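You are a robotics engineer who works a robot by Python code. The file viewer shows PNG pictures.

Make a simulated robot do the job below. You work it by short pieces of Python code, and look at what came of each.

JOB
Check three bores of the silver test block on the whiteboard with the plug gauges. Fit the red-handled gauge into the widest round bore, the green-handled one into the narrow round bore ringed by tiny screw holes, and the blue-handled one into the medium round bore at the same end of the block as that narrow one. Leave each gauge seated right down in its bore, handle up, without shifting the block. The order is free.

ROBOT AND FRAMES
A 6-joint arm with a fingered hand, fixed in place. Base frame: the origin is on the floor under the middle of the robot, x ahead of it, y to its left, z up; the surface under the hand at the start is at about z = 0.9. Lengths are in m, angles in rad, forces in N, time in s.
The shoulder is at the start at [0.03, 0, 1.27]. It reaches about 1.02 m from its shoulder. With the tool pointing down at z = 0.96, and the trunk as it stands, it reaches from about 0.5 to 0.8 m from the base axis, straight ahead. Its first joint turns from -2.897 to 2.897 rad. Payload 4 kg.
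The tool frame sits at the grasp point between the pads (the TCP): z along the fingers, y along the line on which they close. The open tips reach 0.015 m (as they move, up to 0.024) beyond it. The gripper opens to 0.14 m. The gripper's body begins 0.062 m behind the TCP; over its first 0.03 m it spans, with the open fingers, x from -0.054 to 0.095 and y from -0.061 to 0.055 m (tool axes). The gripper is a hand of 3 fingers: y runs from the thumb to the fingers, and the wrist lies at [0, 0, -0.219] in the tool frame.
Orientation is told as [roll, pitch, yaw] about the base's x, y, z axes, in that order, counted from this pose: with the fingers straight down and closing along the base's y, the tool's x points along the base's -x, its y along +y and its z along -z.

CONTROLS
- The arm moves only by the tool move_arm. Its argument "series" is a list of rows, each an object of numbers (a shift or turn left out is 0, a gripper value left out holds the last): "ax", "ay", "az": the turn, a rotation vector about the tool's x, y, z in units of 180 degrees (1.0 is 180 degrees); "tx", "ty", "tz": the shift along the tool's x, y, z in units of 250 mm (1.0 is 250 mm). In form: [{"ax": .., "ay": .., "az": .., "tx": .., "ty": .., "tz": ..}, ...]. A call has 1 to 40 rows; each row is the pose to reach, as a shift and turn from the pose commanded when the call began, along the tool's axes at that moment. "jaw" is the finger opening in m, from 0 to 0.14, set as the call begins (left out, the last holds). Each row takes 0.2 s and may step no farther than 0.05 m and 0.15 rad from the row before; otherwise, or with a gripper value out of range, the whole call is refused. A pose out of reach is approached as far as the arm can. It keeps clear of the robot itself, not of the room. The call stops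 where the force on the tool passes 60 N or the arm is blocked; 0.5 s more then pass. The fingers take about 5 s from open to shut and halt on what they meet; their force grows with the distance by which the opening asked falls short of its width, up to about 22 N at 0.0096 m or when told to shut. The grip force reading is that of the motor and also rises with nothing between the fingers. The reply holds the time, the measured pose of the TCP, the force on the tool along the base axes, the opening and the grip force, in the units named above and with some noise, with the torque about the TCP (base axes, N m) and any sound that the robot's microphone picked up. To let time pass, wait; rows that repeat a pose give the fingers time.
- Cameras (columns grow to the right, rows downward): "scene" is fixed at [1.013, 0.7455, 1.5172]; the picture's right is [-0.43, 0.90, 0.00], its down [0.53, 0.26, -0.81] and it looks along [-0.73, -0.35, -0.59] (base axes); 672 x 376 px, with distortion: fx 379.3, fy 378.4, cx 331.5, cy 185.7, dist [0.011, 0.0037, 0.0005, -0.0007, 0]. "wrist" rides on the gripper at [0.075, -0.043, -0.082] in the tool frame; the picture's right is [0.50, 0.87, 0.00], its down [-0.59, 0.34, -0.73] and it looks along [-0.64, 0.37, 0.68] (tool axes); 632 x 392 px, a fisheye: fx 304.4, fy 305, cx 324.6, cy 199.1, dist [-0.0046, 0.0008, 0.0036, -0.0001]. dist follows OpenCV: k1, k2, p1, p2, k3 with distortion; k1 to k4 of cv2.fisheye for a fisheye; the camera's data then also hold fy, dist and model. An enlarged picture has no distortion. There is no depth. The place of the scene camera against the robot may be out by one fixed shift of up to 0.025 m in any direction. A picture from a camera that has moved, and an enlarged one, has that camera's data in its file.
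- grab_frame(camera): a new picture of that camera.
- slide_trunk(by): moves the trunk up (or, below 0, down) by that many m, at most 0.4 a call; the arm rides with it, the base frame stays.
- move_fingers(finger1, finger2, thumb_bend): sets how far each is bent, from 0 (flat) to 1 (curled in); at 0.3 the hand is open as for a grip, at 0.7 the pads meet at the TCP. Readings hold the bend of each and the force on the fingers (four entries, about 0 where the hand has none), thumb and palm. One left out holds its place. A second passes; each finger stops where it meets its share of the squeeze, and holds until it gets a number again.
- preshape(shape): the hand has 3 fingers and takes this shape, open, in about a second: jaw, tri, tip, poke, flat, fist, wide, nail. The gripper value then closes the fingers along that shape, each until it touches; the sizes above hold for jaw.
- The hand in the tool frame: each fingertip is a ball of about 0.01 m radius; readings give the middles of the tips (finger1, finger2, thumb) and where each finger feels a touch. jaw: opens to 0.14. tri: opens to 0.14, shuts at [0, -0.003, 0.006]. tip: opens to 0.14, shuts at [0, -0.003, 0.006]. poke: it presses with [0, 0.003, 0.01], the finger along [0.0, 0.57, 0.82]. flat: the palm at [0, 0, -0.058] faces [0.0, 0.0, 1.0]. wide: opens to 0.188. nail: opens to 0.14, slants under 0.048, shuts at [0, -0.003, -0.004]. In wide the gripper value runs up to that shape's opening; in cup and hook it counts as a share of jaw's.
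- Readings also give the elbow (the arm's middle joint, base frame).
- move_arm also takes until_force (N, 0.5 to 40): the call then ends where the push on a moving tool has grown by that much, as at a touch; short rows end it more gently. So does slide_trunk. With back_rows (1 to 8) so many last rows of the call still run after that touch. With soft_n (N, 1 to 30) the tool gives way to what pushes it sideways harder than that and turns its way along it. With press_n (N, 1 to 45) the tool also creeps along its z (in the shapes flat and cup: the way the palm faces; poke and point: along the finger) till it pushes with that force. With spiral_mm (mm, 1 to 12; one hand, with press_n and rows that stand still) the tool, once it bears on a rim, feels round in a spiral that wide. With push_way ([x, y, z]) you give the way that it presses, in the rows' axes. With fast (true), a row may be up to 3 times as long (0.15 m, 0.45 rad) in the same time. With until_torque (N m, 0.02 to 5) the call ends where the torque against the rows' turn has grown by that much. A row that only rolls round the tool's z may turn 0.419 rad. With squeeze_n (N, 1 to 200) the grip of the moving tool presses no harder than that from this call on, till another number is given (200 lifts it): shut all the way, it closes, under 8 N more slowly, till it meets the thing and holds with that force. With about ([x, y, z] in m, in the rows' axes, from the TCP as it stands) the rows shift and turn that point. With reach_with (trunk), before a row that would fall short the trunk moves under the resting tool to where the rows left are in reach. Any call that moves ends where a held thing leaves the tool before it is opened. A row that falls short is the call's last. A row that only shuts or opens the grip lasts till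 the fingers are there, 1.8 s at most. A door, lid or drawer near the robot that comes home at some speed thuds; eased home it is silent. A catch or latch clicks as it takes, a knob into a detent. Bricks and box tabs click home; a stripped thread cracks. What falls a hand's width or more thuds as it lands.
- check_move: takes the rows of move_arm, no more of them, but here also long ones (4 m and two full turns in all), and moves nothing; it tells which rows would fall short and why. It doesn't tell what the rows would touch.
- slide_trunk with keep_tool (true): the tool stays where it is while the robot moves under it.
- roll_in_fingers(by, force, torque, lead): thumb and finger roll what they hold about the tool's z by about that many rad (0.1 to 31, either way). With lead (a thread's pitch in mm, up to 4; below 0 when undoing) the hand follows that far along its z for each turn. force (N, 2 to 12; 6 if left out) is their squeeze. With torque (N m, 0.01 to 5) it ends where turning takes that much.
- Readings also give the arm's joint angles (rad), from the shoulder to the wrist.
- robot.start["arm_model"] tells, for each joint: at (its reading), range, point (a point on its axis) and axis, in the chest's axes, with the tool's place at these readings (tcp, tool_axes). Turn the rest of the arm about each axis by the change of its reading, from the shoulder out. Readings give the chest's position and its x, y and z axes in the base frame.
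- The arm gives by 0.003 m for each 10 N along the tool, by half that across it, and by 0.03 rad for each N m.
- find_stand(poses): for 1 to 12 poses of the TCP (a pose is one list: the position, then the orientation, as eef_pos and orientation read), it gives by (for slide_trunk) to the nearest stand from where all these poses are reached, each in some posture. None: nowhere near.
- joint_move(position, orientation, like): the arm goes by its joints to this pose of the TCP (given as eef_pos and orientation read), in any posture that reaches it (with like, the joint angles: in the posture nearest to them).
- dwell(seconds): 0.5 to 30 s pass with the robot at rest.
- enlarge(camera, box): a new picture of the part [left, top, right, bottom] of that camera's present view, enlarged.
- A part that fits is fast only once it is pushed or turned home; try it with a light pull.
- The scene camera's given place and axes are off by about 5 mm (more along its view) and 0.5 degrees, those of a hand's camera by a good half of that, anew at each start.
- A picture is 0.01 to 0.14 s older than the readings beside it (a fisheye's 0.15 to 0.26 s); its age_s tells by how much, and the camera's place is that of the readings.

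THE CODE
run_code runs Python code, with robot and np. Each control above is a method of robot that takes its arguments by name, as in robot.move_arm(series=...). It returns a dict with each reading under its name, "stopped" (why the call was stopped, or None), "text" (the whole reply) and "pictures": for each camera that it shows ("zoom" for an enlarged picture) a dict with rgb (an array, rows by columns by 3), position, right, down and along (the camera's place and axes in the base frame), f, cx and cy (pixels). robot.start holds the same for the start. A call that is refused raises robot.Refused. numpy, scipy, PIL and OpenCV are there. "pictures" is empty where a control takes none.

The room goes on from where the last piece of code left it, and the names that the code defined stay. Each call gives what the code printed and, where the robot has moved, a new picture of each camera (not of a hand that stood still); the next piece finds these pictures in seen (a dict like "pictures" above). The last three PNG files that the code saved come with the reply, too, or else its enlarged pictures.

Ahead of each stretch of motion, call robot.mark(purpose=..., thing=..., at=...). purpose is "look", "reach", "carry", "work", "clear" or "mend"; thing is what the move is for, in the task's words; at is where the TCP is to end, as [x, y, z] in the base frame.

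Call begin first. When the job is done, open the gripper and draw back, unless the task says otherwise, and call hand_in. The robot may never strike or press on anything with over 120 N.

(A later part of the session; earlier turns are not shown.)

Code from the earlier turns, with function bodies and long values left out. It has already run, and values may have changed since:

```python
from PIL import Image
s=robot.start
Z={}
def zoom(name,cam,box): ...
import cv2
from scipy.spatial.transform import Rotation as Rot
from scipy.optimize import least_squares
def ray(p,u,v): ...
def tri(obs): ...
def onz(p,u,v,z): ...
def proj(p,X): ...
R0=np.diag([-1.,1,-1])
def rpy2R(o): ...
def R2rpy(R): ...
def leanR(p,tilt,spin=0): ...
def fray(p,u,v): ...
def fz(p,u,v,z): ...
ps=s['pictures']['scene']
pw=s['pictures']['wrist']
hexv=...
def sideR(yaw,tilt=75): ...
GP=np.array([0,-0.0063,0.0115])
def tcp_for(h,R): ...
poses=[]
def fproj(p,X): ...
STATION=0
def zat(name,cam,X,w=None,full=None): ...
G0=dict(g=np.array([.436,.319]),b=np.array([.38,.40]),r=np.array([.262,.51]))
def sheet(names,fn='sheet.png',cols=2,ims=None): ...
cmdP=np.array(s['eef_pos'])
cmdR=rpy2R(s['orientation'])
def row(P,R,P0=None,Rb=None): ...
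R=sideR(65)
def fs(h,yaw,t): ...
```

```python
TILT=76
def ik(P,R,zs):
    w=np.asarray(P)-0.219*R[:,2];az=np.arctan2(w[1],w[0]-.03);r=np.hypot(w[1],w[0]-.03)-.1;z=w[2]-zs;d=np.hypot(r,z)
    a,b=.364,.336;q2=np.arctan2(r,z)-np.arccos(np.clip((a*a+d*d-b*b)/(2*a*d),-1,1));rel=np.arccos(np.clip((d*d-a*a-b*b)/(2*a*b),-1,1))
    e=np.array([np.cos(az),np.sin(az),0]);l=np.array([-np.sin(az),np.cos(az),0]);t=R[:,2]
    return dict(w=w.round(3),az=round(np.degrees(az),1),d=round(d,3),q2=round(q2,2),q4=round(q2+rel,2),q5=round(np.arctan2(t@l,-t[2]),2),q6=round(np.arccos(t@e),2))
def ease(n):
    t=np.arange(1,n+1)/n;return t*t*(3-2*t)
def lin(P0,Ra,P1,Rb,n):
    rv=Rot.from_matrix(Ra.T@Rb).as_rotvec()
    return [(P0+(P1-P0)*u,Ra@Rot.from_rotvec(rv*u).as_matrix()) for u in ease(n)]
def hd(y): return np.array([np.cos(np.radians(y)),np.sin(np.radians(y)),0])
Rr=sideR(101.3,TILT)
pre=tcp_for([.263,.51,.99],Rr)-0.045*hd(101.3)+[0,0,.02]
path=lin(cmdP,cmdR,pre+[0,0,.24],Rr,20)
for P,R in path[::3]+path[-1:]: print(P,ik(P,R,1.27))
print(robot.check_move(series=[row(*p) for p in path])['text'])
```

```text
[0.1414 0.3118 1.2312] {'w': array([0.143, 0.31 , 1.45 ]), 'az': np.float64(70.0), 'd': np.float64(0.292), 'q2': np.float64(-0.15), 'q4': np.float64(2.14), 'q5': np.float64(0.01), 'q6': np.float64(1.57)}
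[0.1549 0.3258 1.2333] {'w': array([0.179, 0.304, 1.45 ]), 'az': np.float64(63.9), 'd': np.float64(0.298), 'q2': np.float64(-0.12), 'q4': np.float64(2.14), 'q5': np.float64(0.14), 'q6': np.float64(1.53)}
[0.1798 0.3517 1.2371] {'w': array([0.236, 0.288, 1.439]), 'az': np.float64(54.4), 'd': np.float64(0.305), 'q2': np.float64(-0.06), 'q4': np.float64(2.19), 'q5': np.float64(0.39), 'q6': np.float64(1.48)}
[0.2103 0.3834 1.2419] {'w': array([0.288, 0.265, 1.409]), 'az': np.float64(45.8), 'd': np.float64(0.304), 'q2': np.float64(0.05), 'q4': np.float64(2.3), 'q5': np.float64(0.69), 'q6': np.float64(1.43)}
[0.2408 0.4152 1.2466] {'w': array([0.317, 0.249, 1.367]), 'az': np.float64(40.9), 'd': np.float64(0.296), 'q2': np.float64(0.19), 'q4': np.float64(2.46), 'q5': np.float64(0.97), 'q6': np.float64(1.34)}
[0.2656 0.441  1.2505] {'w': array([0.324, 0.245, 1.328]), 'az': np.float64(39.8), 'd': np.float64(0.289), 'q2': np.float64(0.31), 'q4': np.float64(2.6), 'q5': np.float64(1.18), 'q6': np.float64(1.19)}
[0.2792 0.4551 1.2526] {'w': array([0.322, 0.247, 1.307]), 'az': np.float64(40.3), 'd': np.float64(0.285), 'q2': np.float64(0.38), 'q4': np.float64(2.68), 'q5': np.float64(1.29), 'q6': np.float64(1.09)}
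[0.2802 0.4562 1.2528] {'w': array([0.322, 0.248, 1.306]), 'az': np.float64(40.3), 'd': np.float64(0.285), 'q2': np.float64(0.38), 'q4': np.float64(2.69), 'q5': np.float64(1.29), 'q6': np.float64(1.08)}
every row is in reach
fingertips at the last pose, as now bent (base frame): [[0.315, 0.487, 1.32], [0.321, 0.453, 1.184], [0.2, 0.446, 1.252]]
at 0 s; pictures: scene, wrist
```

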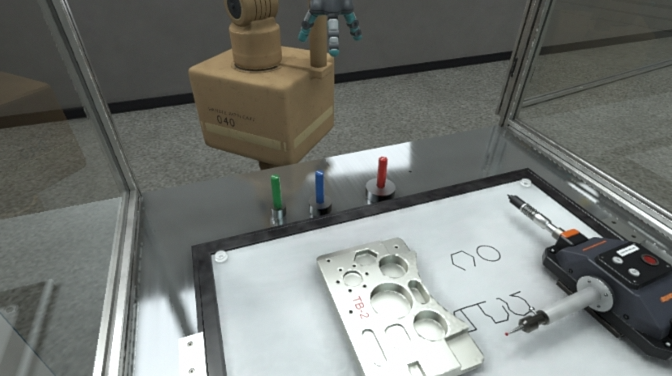

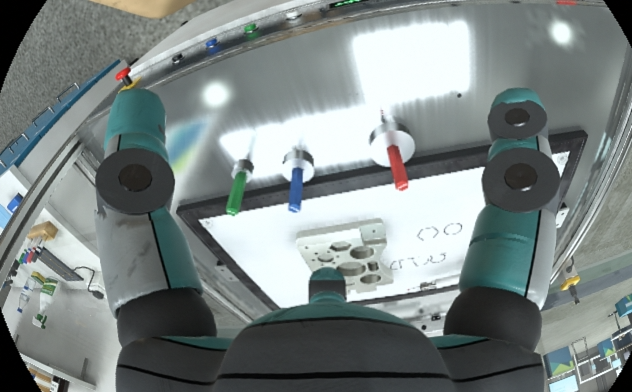

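```python
B0=dict(g=np.array([.575,.570]),b=np.array([.516,.630]),r=np.array([.592,.652]))
def W(xy,z,yaw,back=0):
    R=sideR(yaw,TILT);return (tcp_for([xy[0],xy[1],z],R)-back*hd(yaw),R)
seq=[W(G0['r'],.985,101),W(G0['r'],1.07,101),W(B0['r'],1.07,90),W(B0['r'],.995,90),W(B0['r'],1.06,90,.05),W(G0['g'],1.12,92,.05),W(G0['g'],1.0,92,.04),W(G0['g'],.985,92),W(G0['g'],1.06,92),W(B0['g'],1.06,92),W(B0['g'],1.01,92),W(B0['g'],1.06,92,.05),W(G0['b'],1.01,86,.05),W(G0['b'],.985,86),W(G0['b'],1.06,86),W(B0['b'],1.06,42),W(B0['b'],.995,42),W(B0['b'],1.12,42,.08)]
for P,R in seq: print(P,ik(P,R,1.03))
print(robot.check_move(series=[row(*p) for p in path[3::4]]+[row(P+[0,0,.24],R) for P,R in seq])['text'])
```

```text
[0.2703 0.5002 0.9878] {'w': array([0.311, 0.292, 1.041]), 'az': np.float64(46.1), 'd': np.float64(0.305), 'q2': np.float64(0.5), 'q4': np.float64(2.74), 'q5': np.float64(1.28), 'q6': np.float64(0.98)}
[0.2703 0.5002 1.0728] {'w': array([0.311, 0.292, 1.126]), 'az': np.float64(46.1), 'd': np.float64(0.32), 'q2': np.float64(0.25), 'q4': np.float64(2.44), 'q5': np.float64(1.28), 'q6': np.float64(0.98)}
[0.5983 0.6408 1.0728] {'w': array([0.598, 0.428, 1.126]), 'az': np.float64(37.0), 'd': np.float64(0.619), 'q2': np.float64(0.95), 'q4': np.float64(1.92), 'q5': np.float64(1.27), 'q6': np.float64(0.95)}
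[0.5983 0.6408 0.9978] {'w': array([0.598, 0.428, 1.051]), 'az': np.float64(37.0), 'd': np.float64(0.612), 'q2': np.float64(1.05), 'q4': np.float64(2.07), 'q5': np.float64(1.27), 'q6': np.float64(0.95)}
[0.5983 0.5908 1.0628] {'w': array([0.598, 0.378, 1.116]), 'az': np.float64(33.7), 'd': np.float64(0.589), 'q2': np.float64(0.88), 'q4': np.float64(2.02), 'q5': np.float64(1.28), 'q6': np.float64(1.0)}
[0.4444 0.2581 1.1228] {'w': array([0.452, 0.046, 1.176]), 'az': np.float64(6.2), 'd': np.float64(0.356), 'q2': np.float64(0.18), 'q4': np.float64(2.26), 'q5': np.float64(1.33), 'q6': np.float64(1.5)}
[0.4441 0.2681 1.0028] {'w': array([0.451, 0.056, 1.056]), 'az': np.float64(7.5), 'd': np.float64(0.326), 'q2': np.float64(0.48), 'q4': np.float64(2.66), 'q5': np.float64(1.33), 'q6': np.float64(1.48)}
[0.4427 0.3081 0.9878] {'w': array([0.45 , 0.096, 1.041]), 'az': np.float64(12.8), 'd': np.float64(0.331), 'q2': np.float64(0.53), 'q4': np.float64(2.69), 'q5': np.float64(1.32), 'q6': np.float64(1.39)}
[0.4427 0.3081 1.0628] {'w': array([0.45 , 0.096, 1.116]), 'az': np.float64(12.8), 'd': np.float64(0.342), 'q2': np.float64(0.33), 'q4': np.float64(2.45), 'q5': np.float64(1.32), 'q6': np.float64(1.39)}
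[0.5817 0.5591 1.0628] {'w': array([0.589, 0.347, 1.116]), 'az': np.float64(31.8), 'd': np.float64(0.564), 'q2': np.float64(0.81), 'q4': np.float64(2.08), 'q5': np.float64(1.29), 'q6': np.float64(1.07)}
[0.5817 0.5591 1.0128] {'w': array([0.589, 0.347, 1.066]), 'az': np.float64(31.8), 'd': np.float64(0.559), 'q2': np.float64(0.89), 'q4': np.float64(2.18), 'q5': np.float64(1.29), 'q6': np.float64(1.07)}
[0.5834 0.5091 1.0628] {'w': array([0.591, 0.297, 1.116]), 'az': np.float64(27.9), 'd': np.float64(0.541), 'q2': np.float64(0.76), 'q4': np.float64(2.13), 'q5': np.float64(1.3), 'q6': np.float64(1.13)}
[0.382  0.3386 1.0128] {'w': array([0.367, 0.127, 1.066]), 'az': np.float64(20.6), 'd': np.float64(0.263), 'q2': np.float64(0.35), 'q4': np.float64(2.72), 'q5': np.float64(1.3), 'q6': np.float64(1.16)}
[0.3855 0.3884 0.9878] {'w': array([0.371, 0.176, 1.041]), 'az': np.float64(27.4), 'd': np.float64(0.284), 'q2': np.float64(0.47), 'q4': np.float64(2.78), 'q5': np.float64(1.29), 'q6': np.float64(1.04)}
[0.3855 0.3884 1.0628] {'w': array([0.371, 0.176, 1.116]), 'az': np.float64(27.4), 'd': np.float64(0.296), 'q2': np.float64(0.23), 'q4': np.float64(2.5), 'q5': np.float64(1.29), 'q6': np.float64(1.04)}
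[0.5119 0.6179 1.0628] {'w': array([0.354, 0.476, 1.116]), 'az': np.float64(55.7), 'd': np.float64(0.483), 'q2': np.float64(0.62), 'q4': np.float64(2.24), 'q5': np.float64(-0.76), 'q6': np.float64(0.34)}
[0.5119 0.6179 0.9978] {'w': array([0.354, 0.476, 1.051]), 'az': np.float64(55.7), 'd': np.float64(0.476), 'q2': np.float64(0.75), 'q4': np.float64(2.39), 'q5': np.float64(-0.76), 'q6': np.float64(0.34)}
[0.4525 0.5643 1.1228] {'w': array([0.295, 0.422, 1.176]), 'az': np.float64(57.9), 'd': np.float64(0.424), 'q2': np.float64(0.35), 'q4': np.float64(2.19), 'q5': np.float64(-0.83), 'q6': np.float64(0.37)}
would fall short: row 23 (row 23: the arm would meet the robot's body; short by 0.02 m and 0.0 rad; the last pose is in reach with the trunk moved by 0.05 m; with reach_with the robot looks for a place from which the rows are in reach)
fingertips at the last pose, as now bent (base frame): [[0.496, 0.55, 1.43], [0.471, 0.528, 1.294], [0.403, 0.628, 1.362]]
at 0 s; pictures: scene, wrist
```

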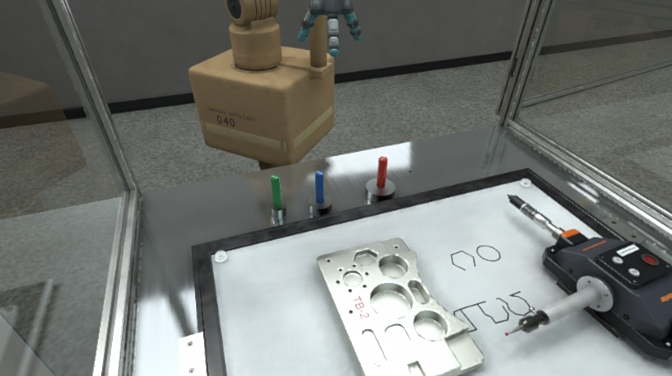

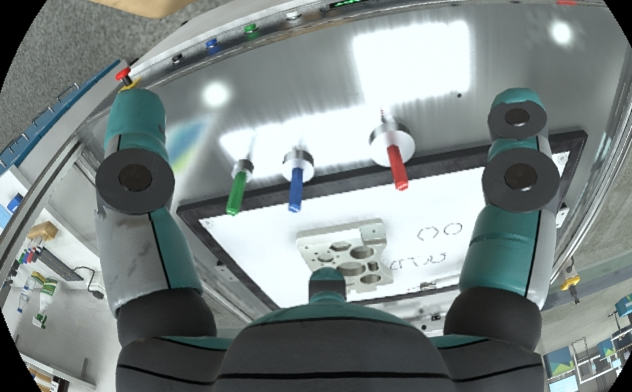

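```python
LOG=[]
def show(r):
    print({k:r[k] for k in ('stopped','clock','eef_pos','orientation','force','wrist_torque','width','grasp_force','bend','finger forces','fingertips','chest position') if k in r})
    ex={k:v for k,v in r.items() if k not in s}
    if ex: print(ex)
def go(path,**kw):
    global cmdP,cmdR,STATION,last
    r=robot.move_arm(series=[row(*p) for p in path],**kw);last=r;STATION+=1;LOG.append(r)
    if r['stopped'] is None and 'press_n' not in kw and 'soft_n' not in kw: cmdP,cmdR=np.array(path[-1][0]),path[-1][1]
    else: cmdP,cmdR=np.array(r['eef_pos']),rpy2R(r['orientation'])
    show(r);print('err',np.array(r['eef_pos'])-path[-1][0],Rot.from_matrix(rpy2R(r['orientation'])@path[-1][1].T).as_rotvec())
    return r
robot.mark(purpose='reach',thing='red-handled gauge',at=[float(x) for x in tcp_for([.263,.51,.99],Rr)])
r=go(path,jaw=0.07)
for k,v in G0.items(): zat('w1'+k,'wrist',[*v,.975])
zat('w1B','wrist',[.55,.605,.95])
sheet(['w1g','w1b','w1r','w1B'])
```

```text
{'stopped': None, 'clock': 4.5, 'eef_pos': [0.2796, 0.4575, 1.2547], 'orientation': [0.004, 1.324, -1.371], 'force': [-1.2, -0.4, -0.1], 'wrist_torque': [0.01, 0.0, -0.01], 'width': 0.069, 'grasp_force': 0.2, 'bend': [0.5, 0.5, 0.5], 'finger forces': [0.0, 0.0, 0.0, 0.1, 0.0, 0.0], 'fingertips': [[0.0388, 0.0231, 0.0058], [-0.0393, 0.0231, 0.006], [-0.0004, -0.0443, 0.0058]], 'chest position': [-0.0004, -0.0003, 1.2706]}
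{"joints allow a turn about the tool's z of": [2.793, -3.142]}
err [-0.0006  0.0013  0.0019] [-0.0022 -0.0014 -0.0013]
at 4 s; pictures: scene, wrist, sheet.png
```

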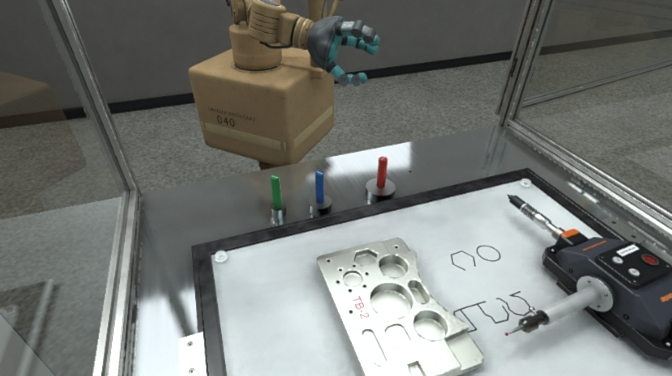

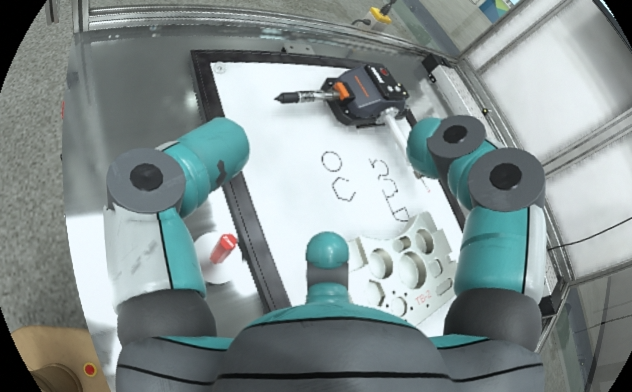

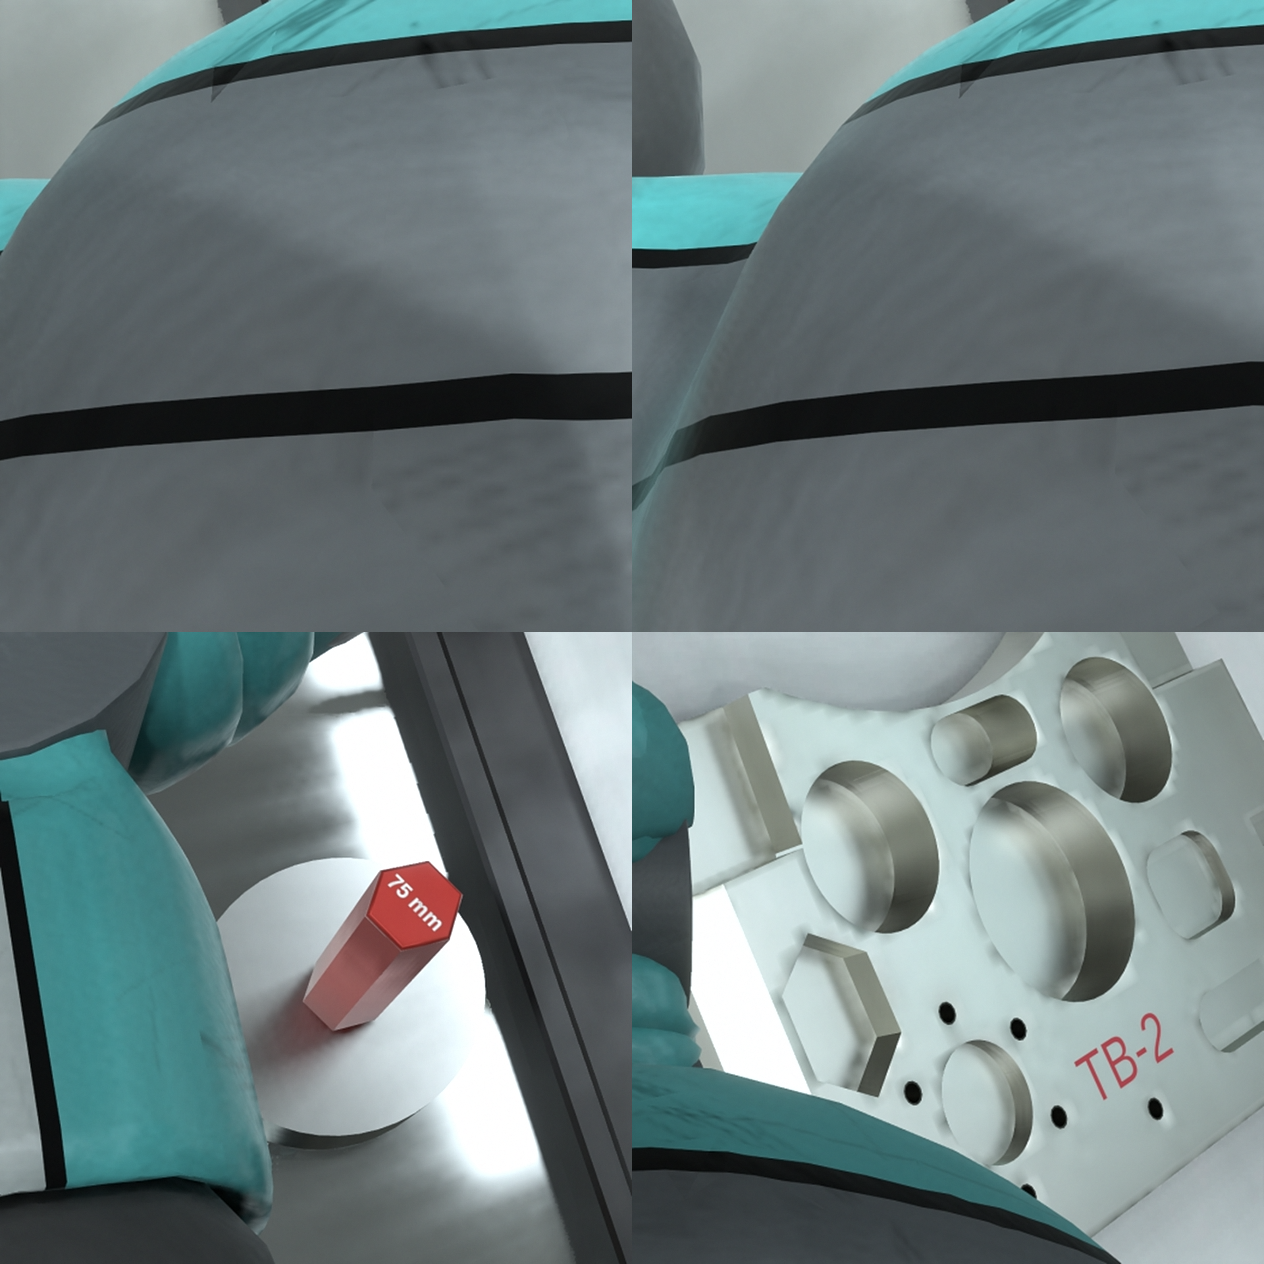

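```python
from scipy.ndimage import map_coordinates,gaussian_filter
from PIL import ImageDraw
GP=np.array([0,-0.0063,0.006])
zat('sC','scene',[.555,.615,.95]);
M=dict(sc=np.zeros(6),wc=np.zeros(6),zt=np.array([.905]),hp=np.array([.027]),hh=np.array([.085]),rh=np.array([.0104]),zb=np.array([.95]))
SIG=dict(sc=np.array([.015]*3+[.009]*3),wc=np.array([.003]*3+[.005]*3))
for k,a,d in (('g',31.8,.037),('b',25.8,.056),('r',41.3,.075)):
    M['G'+k]=np.array([*G0[k],np.radians(a)]);M['R'+k]=np.array([d/2]);M['B'+k]=np.array([*B0[k],d/2+.0005])
def cam(n,M):
    p=Z[n];A=np.stack([p['right'],p['down'],p['along']],1);U,_,Vt=np.linalg.svd(A);A=U@Vt;o=np.array(p['position'])
    c=M['sc'] if p['cam']=='scene' else M['wc']+M.get('st%d'%p['st'],0)
    return o+A@c[:3],A@Rot.from_rotvec(c[3:]).as_matrix(),p['f'],np.array([p['cx'],p['cy']])
def pj(C,X):
    d=(np.atleast_2d(X)-C[0])@C[1];return C[3]+C[2]*d[:,:2]/d[:,2:]
def blob(n,u,v,w=14):
    g=Z[n]['rgb'].astype(float).mean(2);u,v=int(u),int(v);a=g[v-w:v+w+1,u-w:u+w+1];bg=np.median(a);lo=a.min()
    m=np.clip((bg*0.75+lo*.25-a)/((bg-lo)*.5),0,1);yy,xx=np.mgrid[-w:w+1,-w:w+1];return np.array([u+(m*xx).sum()/m.sum(),v+(m*yy).sum()/m.sum()])
H={'sA':{0:(99,173),1:(170,227),2:(253,202),3:(328,250),4:(316,324),5:(228,351),6:(155,299),7:(505,91)},
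   'w0B':{0:(82,249),1:(139,284),2:(210,273),3:(263,302),4:(241,339),5:(173,349),6:(122,322),7:(471,155)},
   'w1B':{2:(281,461),3:(315,381),4:(386,396),5:(427,484),8:(523,477)},
   's1':{8:(213,217)}}
PTS=[]
for n,d in H.items():
    for i,uv in d.items():
        PTS.append((n,(lambda M,i=i:np.r_[M['H%d'%i][:2],M['zb'][0] if i!=7 else M['H7'][2]]),blob(n,*uv,w=8 if n=='s1' else 15),0.3))
        if 'H%d'%i not in M: M['H%d'%i]=onz(n,*uv,.95)[:3 if i==7 else 2]
def gtop(k): return lambda M:np.r_[M['G'+k][:2],M['zt']+M['hp']+M['hh']]
def gdisc(k): return lambda M:np.r_[M['G'+k][:2],M['zt']+M['hp']]
ROUGH=[('sg',gtop('g'),(322,53),1.5),('wgb',gtop('g'),(122,471),1.5),('sb',gtop('b'),(321,69),1.5),('wgb',gtop('b'),(422,453),1.5),('sr',gtop('r'),(343,63),1.5),('wr',gtop('r'),(325,469),1.5),('w1r',gtop('r'),(414,273),1.5),
('sg',gdisc('g'),(342,228),2),('wgb',gdisc('g'),(170,297),2),('sb',gdisc('b'),(325,244),2),('wgb',gdisc('b'),(438,279),2),('sr',gdisc('r'),(327,233),2),('wr',gdisc('r'),(284,300),2)]
for i in (0,1): M['st%d'%i]=np.zeros(6);SIG['st%d'%i]=np.array([.0003]*3+[.0007]*3)
def solve(M,keys,pts,edges,extra=None):
    sz=[len(M[k]) for k in keys];ix=np.cumsum([0]+sz)
    def un(x):
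        N=dict(M)
        for i,k in enumerate(keys): N[k]=x[ix[i]:ix[i+1]]
        return N
    names={p[0] for p in pts}|{e[0] for e in edges}
    def f(x):
        N=un(x);C={n:cam(n,N) for n in names};o=[]
        for n,fn,uv,sg in pts:o.append((pj(C[n],fn(N))[0]-uv)/sg)
        for n,fn,idx,uv,nr,sg in edges:
            e=((pj(C[n],fn(N)[idx])-uv)*nr).sum(1);o.append(np.sign(e)*np.sqrt(np.log1p((e/.7)**2))*.7/sg)
        for k in keys:
            if k in SIG:o.append(N[k]/SIG[k])
        if extra:o.append(extra(N))
        return np.concatenate(o)
    r=least_squares(f,np.concatenate([M[k] for k in keys]),x_scale=1e-3,max_nfev=60)
    sd=np.sqrt(np.diag(np.linalg.pinv(r.jac.T@r.jac)))
    return un(r.x),{k:sd[ix[i]:ix[i+1]] for i,k in enumerate(keys)},r
keys=['sc','wc','st0','st1','zb','zt','hh','Gg','Gb','Gr']+[k for k in M if k[0]=='H']
a0={k:M['G'+k][2] for k in 'gbr'}
M,SD,res=solve(M,keys,PTS+ROUGH,[],extra=lambda N:np.array([N['G'+k][2]-a0[k] for k in 'gbr']))
for k in keys: print(k,M[k],SD[k])
print(res.fun.round(1))
```

```text
sc [-0.0151  0.0077  0.008  -0.0101  0.0025  0.0009] [0.0021 0.0054 0.0066 0.0034 0.0023 0.0027]
wc [-0.     -0.0012  0.     -0.     -0.0041  0.0019] [0.0016 0.0012 0.0029 0.0014 0.0017 0.0026]
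st0 [-0.     -0.     -0.     -0.0001 -0.      0.0003] [0.0003 0.0003 0.0003 0.0007 0.0007 0.0007]
st1 [ 0.     -0.      0.      0.0001 -0.     -0.0002] [0.0003 0.0003 0.0003 0.0007 0.0007 0.0007]
zb [0.9442] [0.0035]
zt [0.8979] [0.0035]
hh [0.0858] [0.0008]
Gg [0.4472 0.3174 0.555 ] [0.0025 0.0019 1.    ]
Gb [0.3889 0.4004 0.4503] [0.0021 0.0021 1.    ]
Gr [0.2692 0.5117 0.7208] [0.0016 0.0026 1.    ]
H0 [0.5655 0.5084] [0.0032 0.0025]
H1 [0.5762 0.5387] [0.0033 0.0026]
H2 [0.5555 0.5586] [0.0032 0.0027]
H3 [0.5633 0.5874] [0.0032 0.0029]
H4 [0.5917 0.5944] [0.0034 0.003 ]
H5 [0.6124 0.5744] [0.0036 0.0028]
H6 [0.6042 0.5465] [0.0035 0.0027]
H7 [0.4594 0.6136 0.9299] [0.0025 0.0031 0.0035]
H8 [0.6523 0.5931] [0.0039 0.0029]
[-0.2  0.1 -0.3  0.2  0.4 -0.1 -0.   0.2 -0.3 -0.2  0.5 -0.4 -0.2  0.1 -0.   0.   0.2 -0.2  0.4 -0.2  0.  -0.2  0.5 -0.2  1.4  1.1 -2.7 -0.1  0.3 -0.2  0.
  0.   0.2  0.4 -0.   0.3 -0.1  0.8  0.1 -1.5 -0.   0.  -0.   0.   0.2 -0.1 -0.1  0.2  0.1  0.5  0.1 -0.   0.6 -0.3 -0.3  0.1 -0.3 -0.2 -0.3  0.1  0.3 -0.2
 -0.  -0.  -0.1 -0.5  0.1 -0.2 -0.7  0.7 -1.   0.5  0.5 -1.1  0.3  0.1 -0.  -0.4  0.  -0.  -0.8  0.4 -0.  -0.  -0.  -0.1 -0.1  0.4  0.  -0.   0.   0.1 -0.1
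 -0.3 -0.   0.  -0. ]
at 4 s; pictures: 171_zoom.png
```

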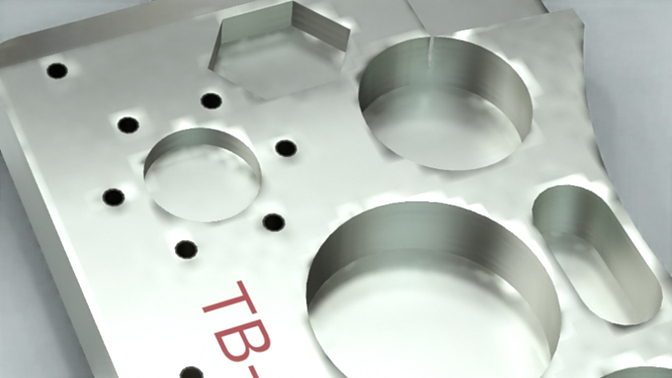

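```python
def onzc(n,u,v,z,M_=None):
    o,A,f,c=cam(n,M_ or M);d=A@np.array([(u-c[0])/f,(v-c[1])/f,1]);return o+d*(z-o[2])/d[2]
for k,(n,u,v) in dict(g=('sA',244,276),b=('sA',488,205),r=('sB',248,168)).items(): M['B'+k][:2]=onzc(n,u,v,M['zb'][0])[:2]
TH=np.linspace(0,2*np.pi,120,endpoint=False);CS=np.stack([np.cos(TH),np.sin(TH),0*TH],1)
def bore(k,floor=False): return lambda M:np.r_[M['B'+k][:2],M['zb']-(M['D'+k] if floor else 0)]+M['B'+k][2]*CS
def rim(k,top=1): return lambda M:np.r_[M['G'+k][:2],M['zt']+top*M['hp']]+M['R'+k]*CS
def hexring(a,rh,n=8):
    V=np.stack([np.cos(a+np.arange(7)*np.pi/3),np.sin(a+np.arange(7)*np.pi/3),np.zeros(7)],1)*rh;t=np.linspace(.18,.82,n)[:,None]
    return np.concatenate([V[i]*(1-t)+V[i+1]*t for i in range(6)])
def hextop(k): return lambda M:gtop(k)(M)+hexring(M['G'+k][2],M['rh'][0])
def hexside(k,i,lo=.08,hi=.92):
    def fn(M):
        a=M['G'+k][2]+i*np.pi/3;return gdisc(k)(M)+M['rh'][0]*np.array([np.cos(a),np.sin(a),0])+np.linspace(lo,hi,16)[:,None]*np.array([0,0,M['hh'][0]])
    return fn
SM={}
def find_edges(n,fn,M,w=5,mask=None,grp=None,thr=4,sg=1.0):
    key=(n,id(Z[n]['rgb']))
    if key not in SM: SM[key]=gaussian_filter(Z[n]['rgb'].astype(float),(.8,.8,0))
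    im=SM[key];uv=pj(cam(n,M),fn(M))
    if grp: t=np.concatenate([np.gradient(g,axis=0) for g in uv.reshape(-1,grp,2)])
    else: t=np.roll(uv,-1,0)-np.roll(uv,1,0)
    t/=np.linalg.norm(t,axis=1,keepdims=True);nr=np.stack([t[:,1],-t[:,0]],1);ss=np.arange(-w,w+.01,.25)
    idx=[];out=[]
    for i in range(len(uv)):
        if mask is not None and not mask[i]:continue
        q=uv[i]+ss[:,None]*nr[i]
        if q.min()<2 or q[:,0].max()>im.shape[1]-3 or q[:,1].max()>im.shape[0]-3:continue
        pr=np.mean([np.stack([map_coordinates(im[...,c],[q[:,1]+j*t[i,1],q[:,0]+j*t[i,0]],order=1) for c in range(3)],1) for j in(-1,0,1)],0)
        g=np.linalg.norm(gaussian_filter(np.gradient(pr,axis=0)*4,(2,0)),axis=1);j=g.argmax()
        if g[j]<thr or j<2 or j>len(g)-3:continue
        dj=.5*(g[j-1]-g[j+1])/(g[j-1]-2*g[j]+g[j+1]-1e-9);idx.append(i);out.append(uv[i]+(ss[j]+dj*.25)*nr[i])
    idx=np.array(idx,int);return (n,fn,idx,np.array(out).reshape(-1,2),nr[idx],sg)
def facing(n,c,M,lim=.15):
    d=cam(n,M)[0]-c;d[2]=0;d/=np.linalg.norm(d);return CS@d>lim
def not_handle(n,k,fn,M):
    C=cam(n,M);a=M['G'+k][2]+np.arange(6)*np.pi/3;V=np.stack([np.cos(a),np.sin(a),0*a],1)*(M['rh'][0]+.002)
    hull=cv2.convexHull(pj(C,np.r_[gdisc(k)(M)+V,gtop(k)(M)+V]).astype(np.float32))
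    return np.array([cv2.pointPolygonTest(hull,(float(u),float(v)),False)<0 for u,v in pj(C,fn(M))])
def gauge_edges(n,k,M,w):
    E=[find_edges(n,rim(k),M,w,mask=not_handle(n,k,rim(k),M)),find_edges(n,hextop(k),M,min(w,4),grp=8)]
    if Z[n]['cam']=='wrist' or k=='g': E.append(find_edges(n,rim(k,0),M,w,mask=facing(n,gdisc(k)(M),M,.3),sg=1.5))
    C=cam(n,M);ax=pj(C,[gdisc(k)(M),gtop(k)(M)]);t=ax[1]-ax[0];nn=np.array([t[1],-t[0]])
    off=[(pj(C,hexside(k,i)(M)).mean(0)-ax[0])@nn for i in range(6)]
    for i in (np.argmin(off),np.argmax(off)):E.append(find_edges(n,hexside(k,i),M,min(w,4),grp=16))
    return E
GV=[('sg','g'),('sb','b'),('sr','r'),('w0g','g'),('w0b','b'),('w0r','r'),('w1r','r')]
BV=[('sA','g'),('sA','b'),('sB','r')]+[(n,k) for n in('w0B','w1B') for k in 'gbr']
for k,d in dict(g=.009,b=.024,r=.024).items(): M['D'+k]=np.array([d])
def all_edges(M,w):
    E=[]
    for n,k in GV:E+=gauge_edges(n,k,M,w)
    for n,k in BV:E.append(find_edges(n,bore(k),M,w))
    return [e for e in E if len(e[2])]
def overlay(n,E,M,extra=(),sc=1):
    im=Image.fromarray(Z[n]['rgb']);im=im.resize((im.width*sc,im.height*sc),Image.BICUBIC);d=ImageDraw.Draw(im);C=cam(n,M)
    for fn in [e[1] for e in E if e[0]==n]+list(extra):
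        for u,v in (pj(C,fn(M))+.5)*sc-.5:d.ellipse([u-.7,v-.7,u+.7,v+.7],fill=(255,0,255))
    return np.array(im)
keys=['sc','wc','st0','st1','zb','zt','hh','hp','rh']+[a+k for a in 'GRB' for k in 'gbr']+[k for k in M if k[0]=='H']
for w in (8,4,2.5):
    E=all_edges(M,w);M,SD,res=solve(M,keys,PTS,E)
for k in keys:
    if k[0]!='H':print(k,M[k],SD[k])
sheet(None,'o1.png',ims=[overlay(n,E,M) for n in('w0g','w0b','w0r','w1r')])
sheet(None,'o2.png',ims=[overlay(n,E,M,[bore(k,True) for k in 'gbr']) for n in('w0B','w1B','sA','sB')])
```

```text
sc [-0.0155  0.0053  0.0121 -0.0109  0.0028  0.0034] [0.0013 0.0031 0.0029 0.0008 0.0008 0.0007]
wc [-0.0006 -0.0009  0.0003 -0.0003 -0.0043  0.0021] [0.0009 0.0004 0.0028 0.0007 0.0006 0.0009]
st0 [-0.      0.     -0.      0.0009  0.0003  0.0011] [0.0003 0.0003 0.0003 0.0006 0.0007 0.0005]
st1 [ 0.     -0.      0.     -0.0009 -0.0004 -0.0011] [0.0003 0.0003 0.0003 0.0006 0.0007 0.0005]
zb [0.9455] [0.0022]
zt [0.9022] [0.0022]
hh [0.084] [0.0003]
hp [0.0255] [0.0001]
rh [0.0108] [0.]
Gg [0.4457 0.3166 0.5956] [0.0017 0.0018 0.015 ]
Gb [0.3883 0.3996 0.4418] [0.0016 0.0018 0.0089]
Gr [0.2692 0.5107 0.7087] [0.0015 0.0019 0.0107]
Rg [0.0184] [0.0001]
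Rb [0.0278] [0.0001]
Rr [0.0372] [0.0001]
Bg [0.5821 0.5658 0.0183] [0.0019 0.002  0.0001]
Bb [0.5219 0.6247 0.0277] [0.0018 0.0021 0.0001]
Br [0.5968 0.6453 0.0371] [0.002  0.0021 0.0001]
at 4 s; pictures: o1.png, o2.png
```

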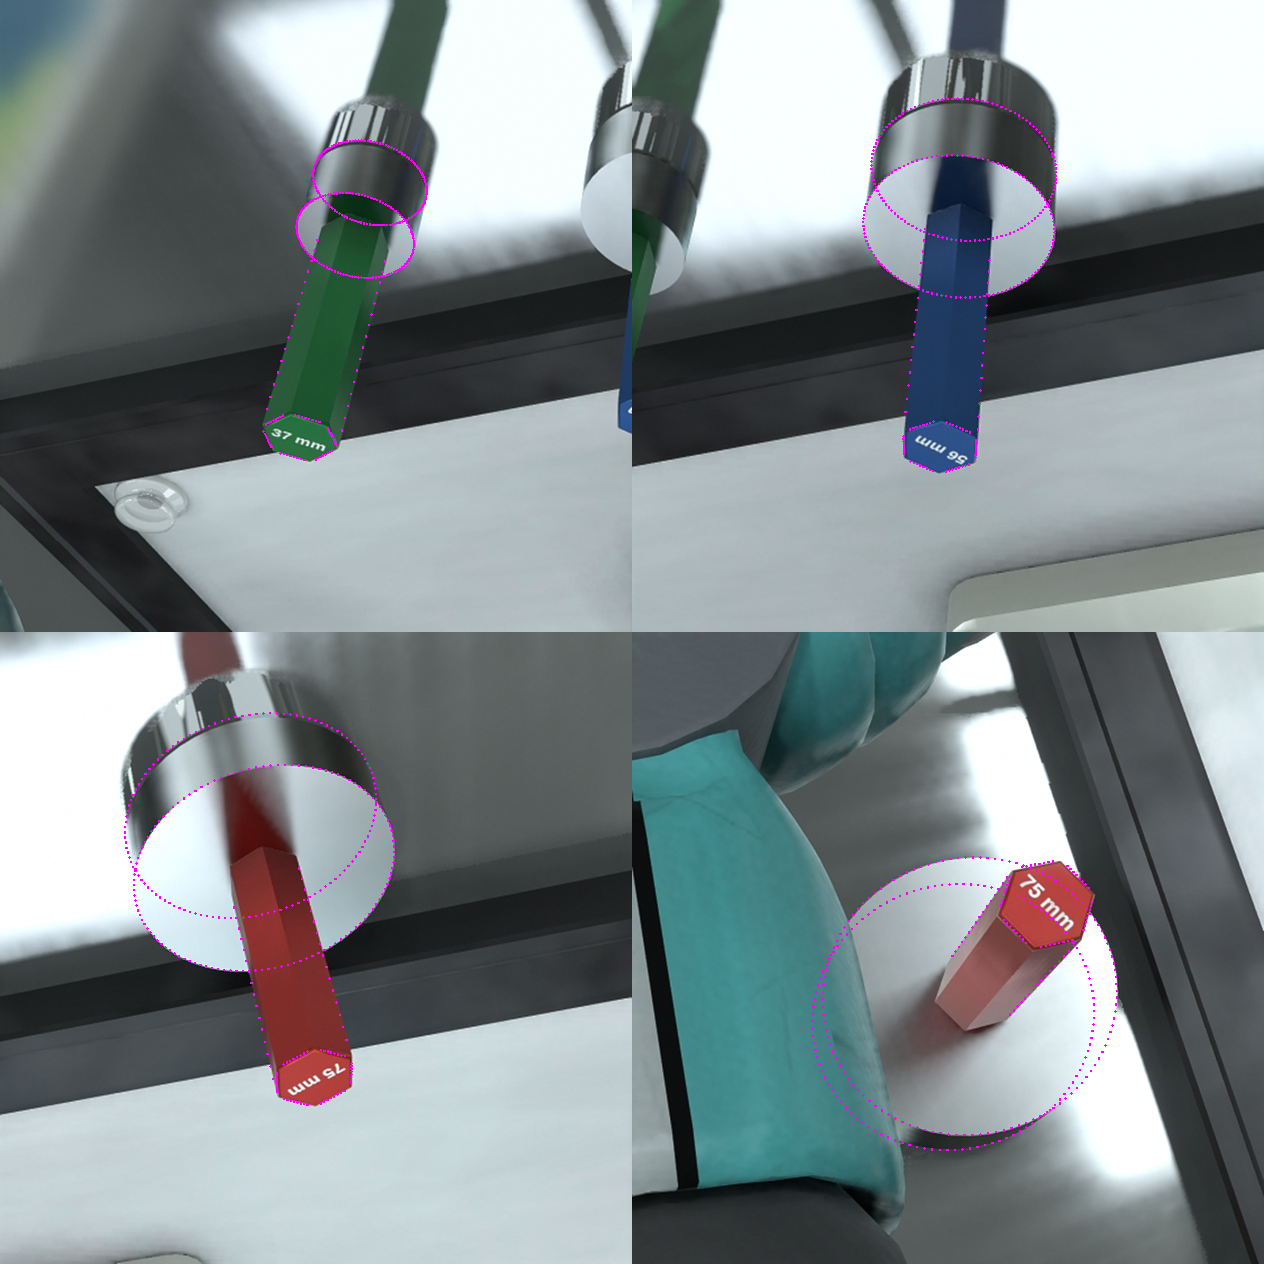

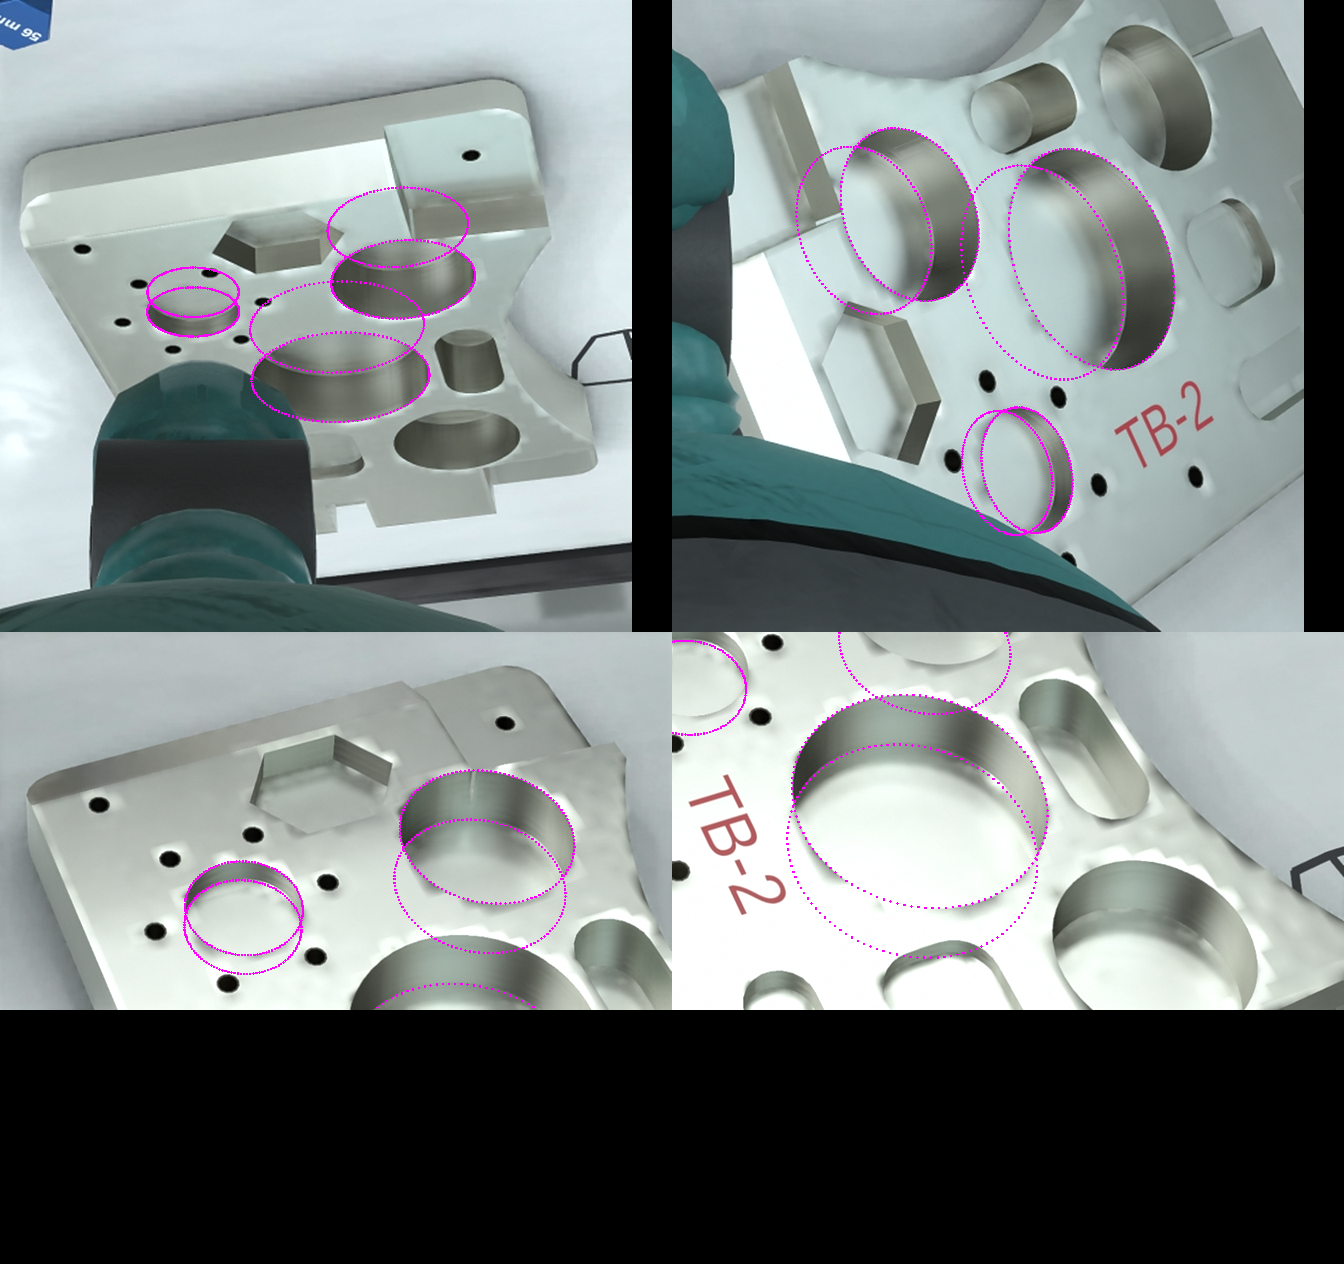

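```python
zat('hand1','scene',cmdP-0.04*cmdR[:,2],w=150);zat('wr1','scene',cmdP-0.2*cmdR[:,2],w=150)
def toolpts(P,R,L): return lambda M:np.asarray(P)+np.array(L)@R.T
Pm=np.array(last['eef_pos']);Rm=rpy2R(last['orientation'])
ax=[[0,0,-z] for z in np.arange(0,.23,.01)]+[[-x,0,-.219] for x in np.arange(0,.07,.01)]+last['fingertips']
for a in (30,150,270): ax+=[[r_*np.cos(np.radians(a)),r_*np.sin(np.radians(a)),-.03] for r_ in np.arange(0,.081,.01)]
sheet(None,'o1.png',cols=1,ims=[overlay(n,[],M,[toolpts(Pm,Rm,ax)],sc=2) for n in('hand1','wr1')])
```

```text
at 4 s; pictures: o1.png
```

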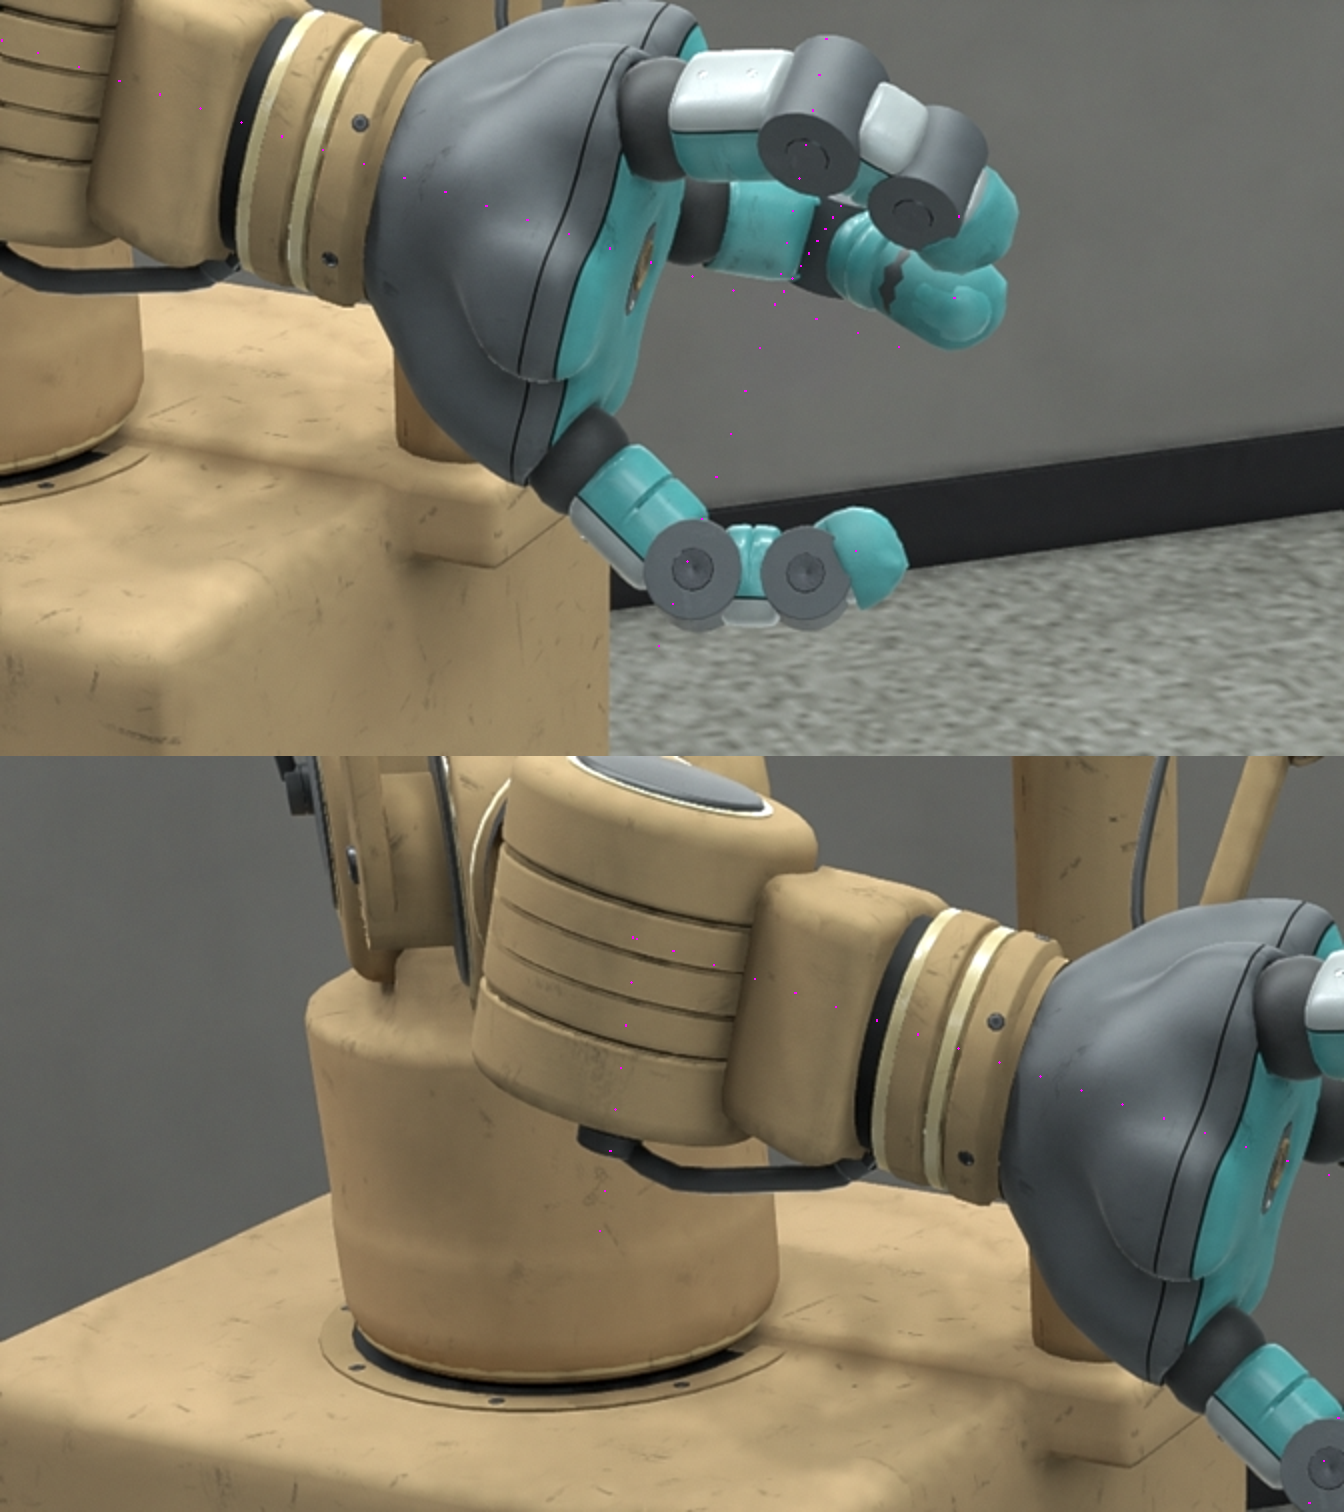

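```python
r=robot.slide_trunk(by=-0.24);show(r);last=r;STATION+=1
cmdP=cmdP+[0,0,-.24];print(np.array(r['eef_pos'])-cmdP)
g=gdisc('r')(M)
zat('w2r','wrist',g+[0,0,.03],w=240);zat('w2B','wrist',[.55,.605,.945]);zat('s2r','scene',g+[0,-.02,.05],w=150)
sheet(['w2r','w2B','s2r'])
```

```text
{'stopped': None, 'clock': 7.9, 'eef_pos': [0.2806, 0.4586, 1.0146], 'orientation': [0.004, 1.324, -1.369], 'force': [-0.5, -0.1, 0.7], 'wrist_torque': [-0.02, -0.02, 0.05], 'width': 0.069, 'grasp_force': 0.1, 'bend': [0.5, 0.5, 0.5], 'finger forces': [0.0, 0.0, 0.1, 0.0, 0.0, 0.0], 'fingertips': [[0.0388, 0.0231, 0.0058], [-0.0393, 0.0231, 0.006], [-0.0004, -0.0443, 0.0058]], 'chest position': [-0.0002, 0.0012, 1.031]}
[0.0004 0.0024 0.0018]
at 8 s; pictures: scene, wrist, sheet.png
```

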